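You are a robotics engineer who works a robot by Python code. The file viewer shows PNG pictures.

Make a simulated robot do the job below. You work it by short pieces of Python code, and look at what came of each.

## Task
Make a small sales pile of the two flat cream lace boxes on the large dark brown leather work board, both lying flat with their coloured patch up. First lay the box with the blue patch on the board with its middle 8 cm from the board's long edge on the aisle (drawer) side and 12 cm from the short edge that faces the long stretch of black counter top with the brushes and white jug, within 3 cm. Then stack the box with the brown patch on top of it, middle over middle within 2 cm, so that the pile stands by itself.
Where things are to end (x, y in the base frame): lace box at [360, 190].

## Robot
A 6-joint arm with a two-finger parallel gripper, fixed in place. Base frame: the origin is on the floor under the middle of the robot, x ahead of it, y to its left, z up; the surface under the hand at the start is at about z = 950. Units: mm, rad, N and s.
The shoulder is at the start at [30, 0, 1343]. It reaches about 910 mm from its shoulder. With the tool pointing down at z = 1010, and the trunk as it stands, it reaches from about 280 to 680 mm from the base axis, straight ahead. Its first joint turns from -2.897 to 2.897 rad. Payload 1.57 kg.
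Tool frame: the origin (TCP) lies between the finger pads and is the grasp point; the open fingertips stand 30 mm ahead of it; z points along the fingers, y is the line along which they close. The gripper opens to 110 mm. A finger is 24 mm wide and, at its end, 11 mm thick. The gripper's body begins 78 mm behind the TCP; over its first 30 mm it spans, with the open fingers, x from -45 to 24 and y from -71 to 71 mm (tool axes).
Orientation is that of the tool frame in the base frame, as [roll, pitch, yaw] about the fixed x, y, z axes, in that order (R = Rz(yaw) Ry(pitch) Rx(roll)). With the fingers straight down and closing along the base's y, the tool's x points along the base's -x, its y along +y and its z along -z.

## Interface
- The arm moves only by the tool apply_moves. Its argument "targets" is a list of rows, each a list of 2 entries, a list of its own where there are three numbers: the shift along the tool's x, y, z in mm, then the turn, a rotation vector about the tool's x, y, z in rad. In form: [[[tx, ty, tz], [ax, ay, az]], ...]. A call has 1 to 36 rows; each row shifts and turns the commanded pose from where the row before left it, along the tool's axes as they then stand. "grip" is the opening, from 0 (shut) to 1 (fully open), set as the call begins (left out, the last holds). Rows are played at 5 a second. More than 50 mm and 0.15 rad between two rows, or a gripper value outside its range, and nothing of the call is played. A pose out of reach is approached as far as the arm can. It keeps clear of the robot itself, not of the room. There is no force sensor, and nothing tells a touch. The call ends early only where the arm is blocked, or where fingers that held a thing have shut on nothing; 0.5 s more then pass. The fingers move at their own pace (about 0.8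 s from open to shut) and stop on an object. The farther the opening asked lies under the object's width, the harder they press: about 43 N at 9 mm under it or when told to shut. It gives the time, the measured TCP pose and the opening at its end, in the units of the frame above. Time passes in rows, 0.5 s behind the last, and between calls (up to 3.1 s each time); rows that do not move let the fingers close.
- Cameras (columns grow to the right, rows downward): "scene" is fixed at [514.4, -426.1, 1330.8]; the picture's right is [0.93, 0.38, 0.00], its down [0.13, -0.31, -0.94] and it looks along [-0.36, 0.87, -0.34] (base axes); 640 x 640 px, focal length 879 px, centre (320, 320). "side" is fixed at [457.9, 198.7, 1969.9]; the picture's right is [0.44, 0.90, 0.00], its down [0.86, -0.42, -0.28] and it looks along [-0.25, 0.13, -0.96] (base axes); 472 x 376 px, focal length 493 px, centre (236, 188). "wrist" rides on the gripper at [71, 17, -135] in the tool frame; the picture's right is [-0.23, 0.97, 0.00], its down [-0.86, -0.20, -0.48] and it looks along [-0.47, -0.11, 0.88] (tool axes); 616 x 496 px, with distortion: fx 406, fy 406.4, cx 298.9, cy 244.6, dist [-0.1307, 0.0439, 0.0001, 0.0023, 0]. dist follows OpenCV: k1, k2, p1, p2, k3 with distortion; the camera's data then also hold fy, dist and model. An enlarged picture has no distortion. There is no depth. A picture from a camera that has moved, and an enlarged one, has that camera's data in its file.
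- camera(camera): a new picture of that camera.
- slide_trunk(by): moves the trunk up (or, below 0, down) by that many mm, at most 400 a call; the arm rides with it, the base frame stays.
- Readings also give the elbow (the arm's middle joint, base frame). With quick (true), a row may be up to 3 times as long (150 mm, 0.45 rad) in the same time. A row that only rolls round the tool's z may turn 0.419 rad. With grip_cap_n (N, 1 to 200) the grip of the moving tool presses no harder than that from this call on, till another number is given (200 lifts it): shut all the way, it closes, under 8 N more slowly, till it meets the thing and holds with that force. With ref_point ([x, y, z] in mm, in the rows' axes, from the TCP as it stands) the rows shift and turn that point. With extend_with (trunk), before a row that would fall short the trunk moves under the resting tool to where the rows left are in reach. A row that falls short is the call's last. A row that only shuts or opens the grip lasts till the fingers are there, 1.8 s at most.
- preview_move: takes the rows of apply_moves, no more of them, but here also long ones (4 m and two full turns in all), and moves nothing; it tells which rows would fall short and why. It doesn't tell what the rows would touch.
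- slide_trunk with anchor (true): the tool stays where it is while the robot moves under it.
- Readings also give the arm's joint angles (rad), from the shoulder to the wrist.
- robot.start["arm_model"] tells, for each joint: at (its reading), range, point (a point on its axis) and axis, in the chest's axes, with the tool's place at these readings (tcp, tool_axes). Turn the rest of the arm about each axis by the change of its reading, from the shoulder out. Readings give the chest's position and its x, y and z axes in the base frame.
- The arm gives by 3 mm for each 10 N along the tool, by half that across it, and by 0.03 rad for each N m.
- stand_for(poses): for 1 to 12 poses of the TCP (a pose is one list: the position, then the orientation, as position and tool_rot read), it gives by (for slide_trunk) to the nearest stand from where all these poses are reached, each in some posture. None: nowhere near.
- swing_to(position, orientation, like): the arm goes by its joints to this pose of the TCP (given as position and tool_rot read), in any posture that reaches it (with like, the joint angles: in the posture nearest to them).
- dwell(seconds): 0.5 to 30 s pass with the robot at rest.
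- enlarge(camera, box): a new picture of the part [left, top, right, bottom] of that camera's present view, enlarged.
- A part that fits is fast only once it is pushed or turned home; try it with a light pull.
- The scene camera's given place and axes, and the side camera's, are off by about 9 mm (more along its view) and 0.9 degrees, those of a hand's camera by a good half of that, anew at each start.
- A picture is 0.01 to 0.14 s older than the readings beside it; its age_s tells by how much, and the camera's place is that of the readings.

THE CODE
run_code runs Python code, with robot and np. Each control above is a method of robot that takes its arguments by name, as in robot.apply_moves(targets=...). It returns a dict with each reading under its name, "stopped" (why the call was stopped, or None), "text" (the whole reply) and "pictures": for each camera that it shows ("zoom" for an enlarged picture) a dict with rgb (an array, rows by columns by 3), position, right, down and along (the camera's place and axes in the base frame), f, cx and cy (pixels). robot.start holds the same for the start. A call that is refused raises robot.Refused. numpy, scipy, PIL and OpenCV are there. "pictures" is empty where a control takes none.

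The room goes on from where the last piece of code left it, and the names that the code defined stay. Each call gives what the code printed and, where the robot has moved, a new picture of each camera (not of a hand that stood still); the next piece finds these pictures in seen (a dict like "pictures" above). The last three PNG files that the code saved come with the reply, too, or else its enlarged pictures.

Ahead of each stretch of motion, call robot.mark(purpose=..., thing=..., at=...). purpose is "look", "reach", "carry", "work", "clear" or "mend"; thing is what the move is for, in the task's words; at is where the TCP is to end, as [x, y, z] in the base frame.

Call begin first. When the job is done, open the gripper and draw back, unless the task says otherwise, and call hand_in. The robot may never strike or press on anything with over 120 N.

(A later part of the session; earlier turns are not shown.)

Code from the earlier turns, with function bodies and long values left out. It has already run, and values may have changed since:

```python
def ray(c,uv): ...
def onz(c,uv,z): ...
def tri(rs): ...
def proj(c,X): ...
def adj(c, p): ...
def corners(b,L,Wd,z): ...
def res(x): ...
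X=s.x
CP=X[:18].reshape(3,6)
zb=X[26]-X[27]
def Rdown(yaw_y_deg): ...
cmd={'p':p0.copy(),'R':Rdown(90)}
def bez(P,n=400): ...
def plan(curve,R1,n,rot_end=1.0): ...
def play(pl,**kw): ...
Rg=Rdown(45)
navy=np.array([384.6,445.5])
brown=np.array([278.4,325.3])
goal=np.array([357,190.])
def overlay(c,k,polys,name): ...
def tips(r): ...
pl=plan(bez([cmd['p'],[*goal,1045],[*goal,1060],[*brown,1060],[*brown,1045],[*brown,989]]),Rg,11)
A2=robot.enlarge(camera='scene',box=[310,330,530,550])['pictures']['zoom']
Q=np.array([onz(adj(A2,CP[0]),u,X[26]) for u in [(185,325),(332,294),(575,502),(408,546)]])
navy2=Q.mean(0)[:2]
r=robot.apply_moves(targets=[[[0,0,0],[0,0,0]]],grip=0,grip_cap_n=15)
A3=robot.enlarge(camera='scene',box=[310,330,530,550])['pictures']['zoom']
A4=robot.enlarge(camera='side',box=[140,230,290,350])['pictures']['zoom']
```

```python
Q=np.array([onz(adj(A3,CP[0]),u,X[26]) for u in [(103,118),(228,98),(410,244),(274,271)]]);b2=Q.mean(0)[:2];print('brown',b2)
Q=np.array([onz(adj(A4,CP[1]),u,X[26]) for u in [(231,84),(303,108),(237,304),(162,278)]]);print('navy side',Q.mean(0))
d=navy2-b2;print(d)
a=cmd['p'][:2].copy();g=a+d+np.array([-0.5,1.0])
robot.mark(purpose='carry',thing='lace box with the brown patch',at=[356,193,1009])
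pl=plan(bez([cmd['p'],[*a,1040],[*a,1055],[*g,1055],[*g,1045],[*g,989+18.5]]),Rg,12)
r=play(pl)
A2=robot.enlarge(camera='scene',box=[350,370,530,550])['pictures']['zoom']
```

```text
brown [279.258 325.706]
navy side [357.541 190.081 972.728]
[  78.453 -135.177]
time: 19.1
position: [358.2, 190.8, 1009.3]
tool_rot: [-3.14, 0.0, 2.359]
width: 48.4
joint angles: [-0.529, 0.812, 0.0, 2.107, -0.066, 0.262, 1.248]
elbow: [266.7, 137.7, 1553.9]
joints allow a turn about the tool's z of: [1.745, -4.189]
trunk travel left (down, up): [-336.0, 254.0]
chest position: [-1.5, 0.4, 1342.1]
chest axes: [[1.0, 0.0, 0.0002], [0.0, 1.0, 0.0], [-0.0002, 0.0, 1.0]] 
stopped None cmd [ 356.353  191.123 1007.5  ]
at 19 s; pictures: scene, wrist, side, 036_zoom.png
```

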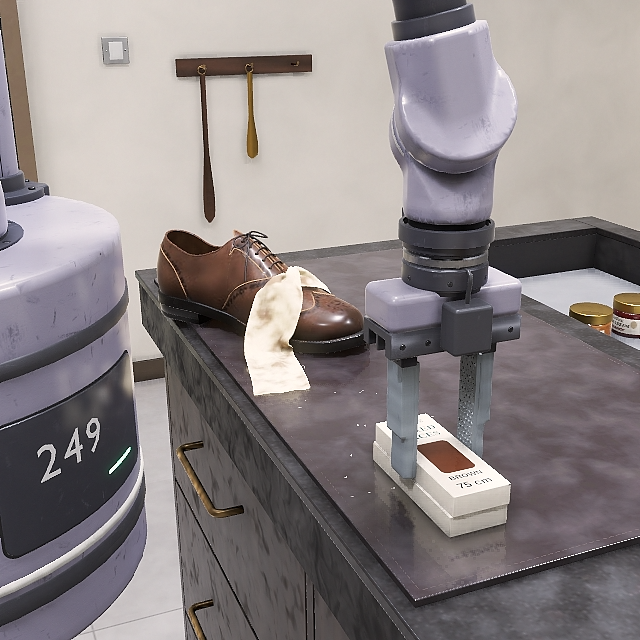

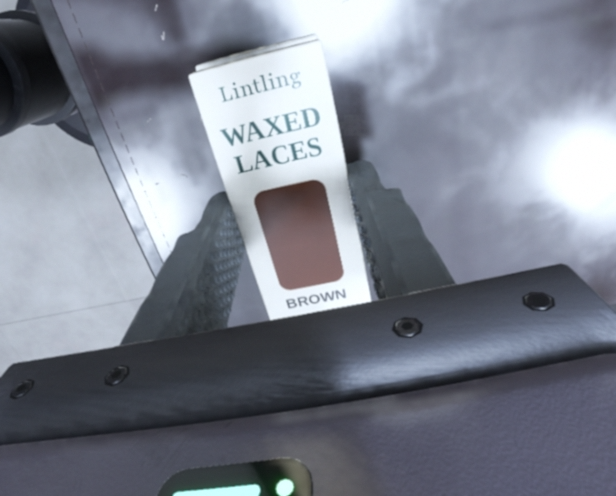

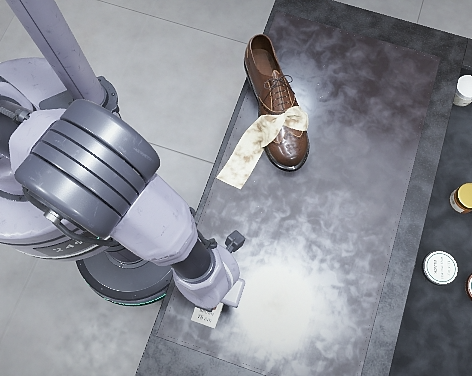

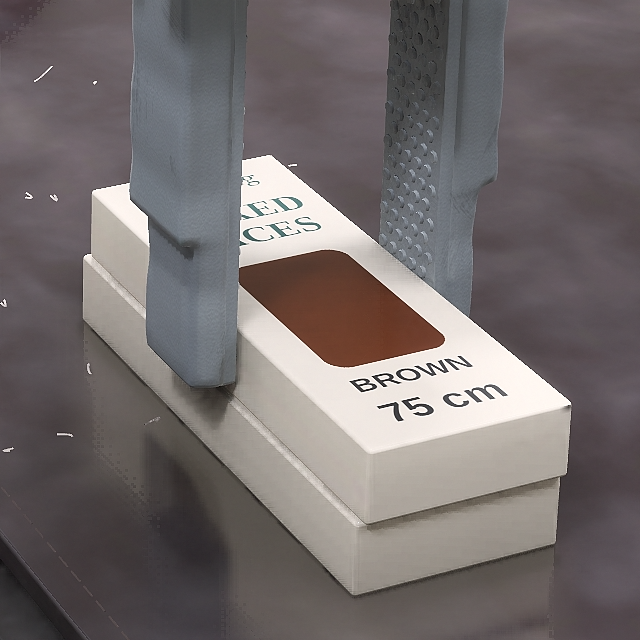

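```python
robot.mark(purpose='clear',thing='lace box with the brown patch',at=[358,191,1140])
r=robot.apply_moves(targets=[[[0,0,0],[0,0,0]]],grip=0.73);print(r['width'],r['stopped'])
assert r['width']>70
r=play(plan(bez([cmd['p'],cmd['p']+[0,0,130]]),Rg,6),grip=1)
A2=robot.enlarge(camera='scene',box=[350,380,530,560])['pictures']['zoom']
A1=robot.enlarge(camera='wrist',box=[0,0,616,496])['pictures']['zoom']
```

```text
80.5 None
time: 21.5
position: [356.8, 192.1, 1138.5]
tool_rot: [3.141, 0.0, 2.359]
width: 109.7
joint angles: [-0.532, 0.459, 0.0, 2.143, -0.161, 0.627, 1.155]
elbow: [188.7, 95.7, 1633.0]
joints allow a turn about the tool's z of: [1.745, -4.189]
trunk travel left (down, up): [-336.0, 254.0]
chest position: [-1.3, 0.4, 1342.1]
chest axes: [[1.0, 0.0, 0.0], [0.0, 1.0, 0.0], [0.0, 0.0, 1.0]] 
stopped None cmd [ 356.353  191.123 1137.5  ]
at 21 s; pictures: scene, wrist, side, 040_zoom.png, 041_zoom.png
```

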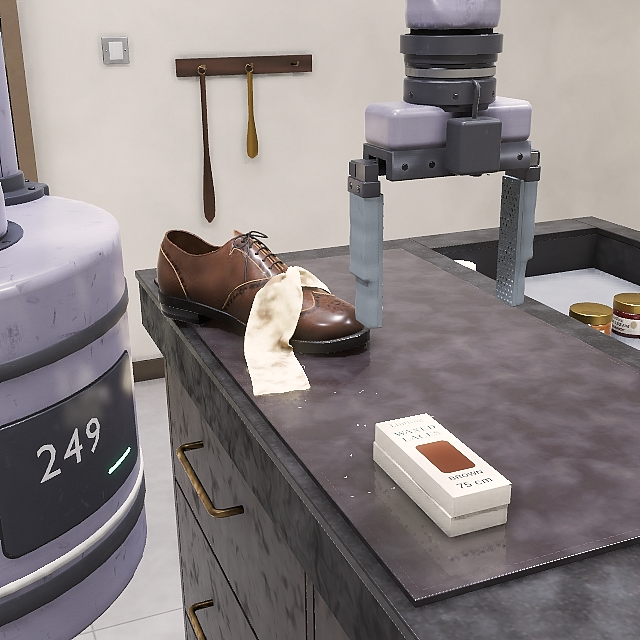

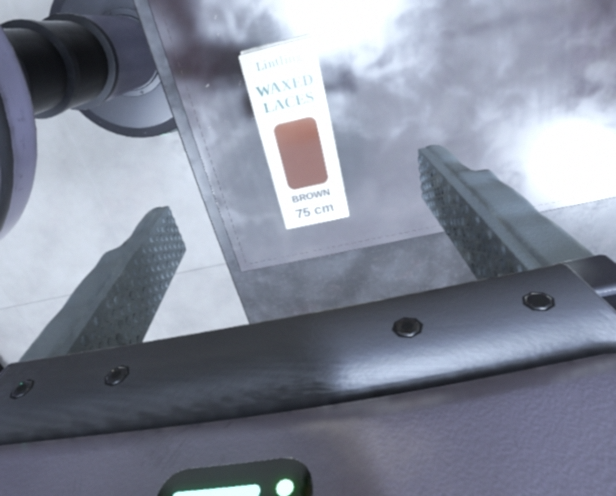

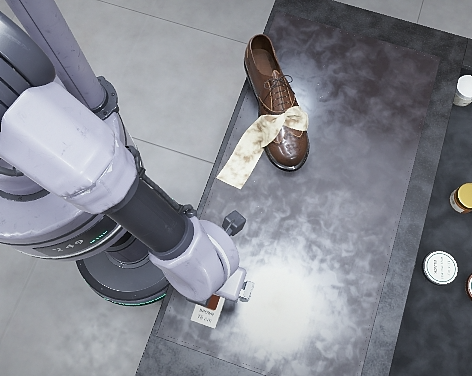

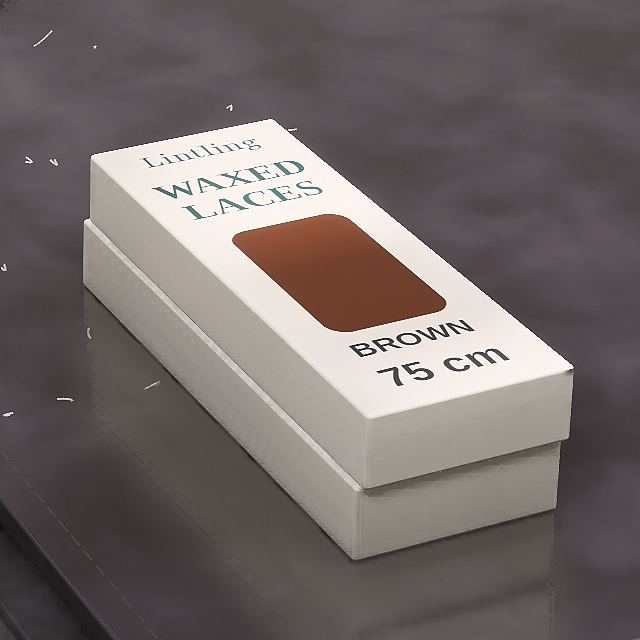

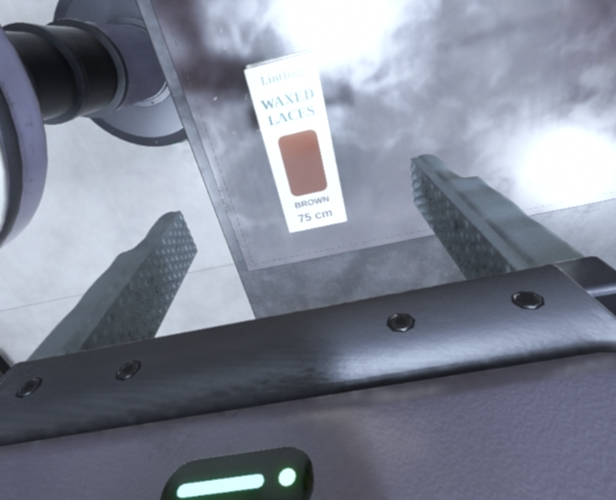

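```python
c=adj(A2,CP[0])
top=np.mean([onz(c,u,X[26]+X[27]) for u in [(91,155),(272,118),(573,370),(368,417)]],0)
bot=np.mean([onz(c,u,zb) for u in [(84,284),(555,508)]],0)
K=X[28:30];u=np.array([-1,1])/2**.5;v=np.array([1,1])/2**.5
print(top,bot,np.linalg.norm((top-bot)[:2]),'from short',(bot[:2]-K)@u,'from long',(bot[:2]-K)@v,'corner by wrist',onz(adj(A1,CP[2]),(248,271),zb))
```

```text
[359.265 190.747 989.925] [357.968 189.965 955.532] 1.514300957158108 from short 118.39078417668732 from long 81.4205536152669 corner by wrist [381.833  48.812 955.532]
at 21 s; pictures: none, as the robot has not moved
```

Request:
hand_in()

```text
Handed in.
```

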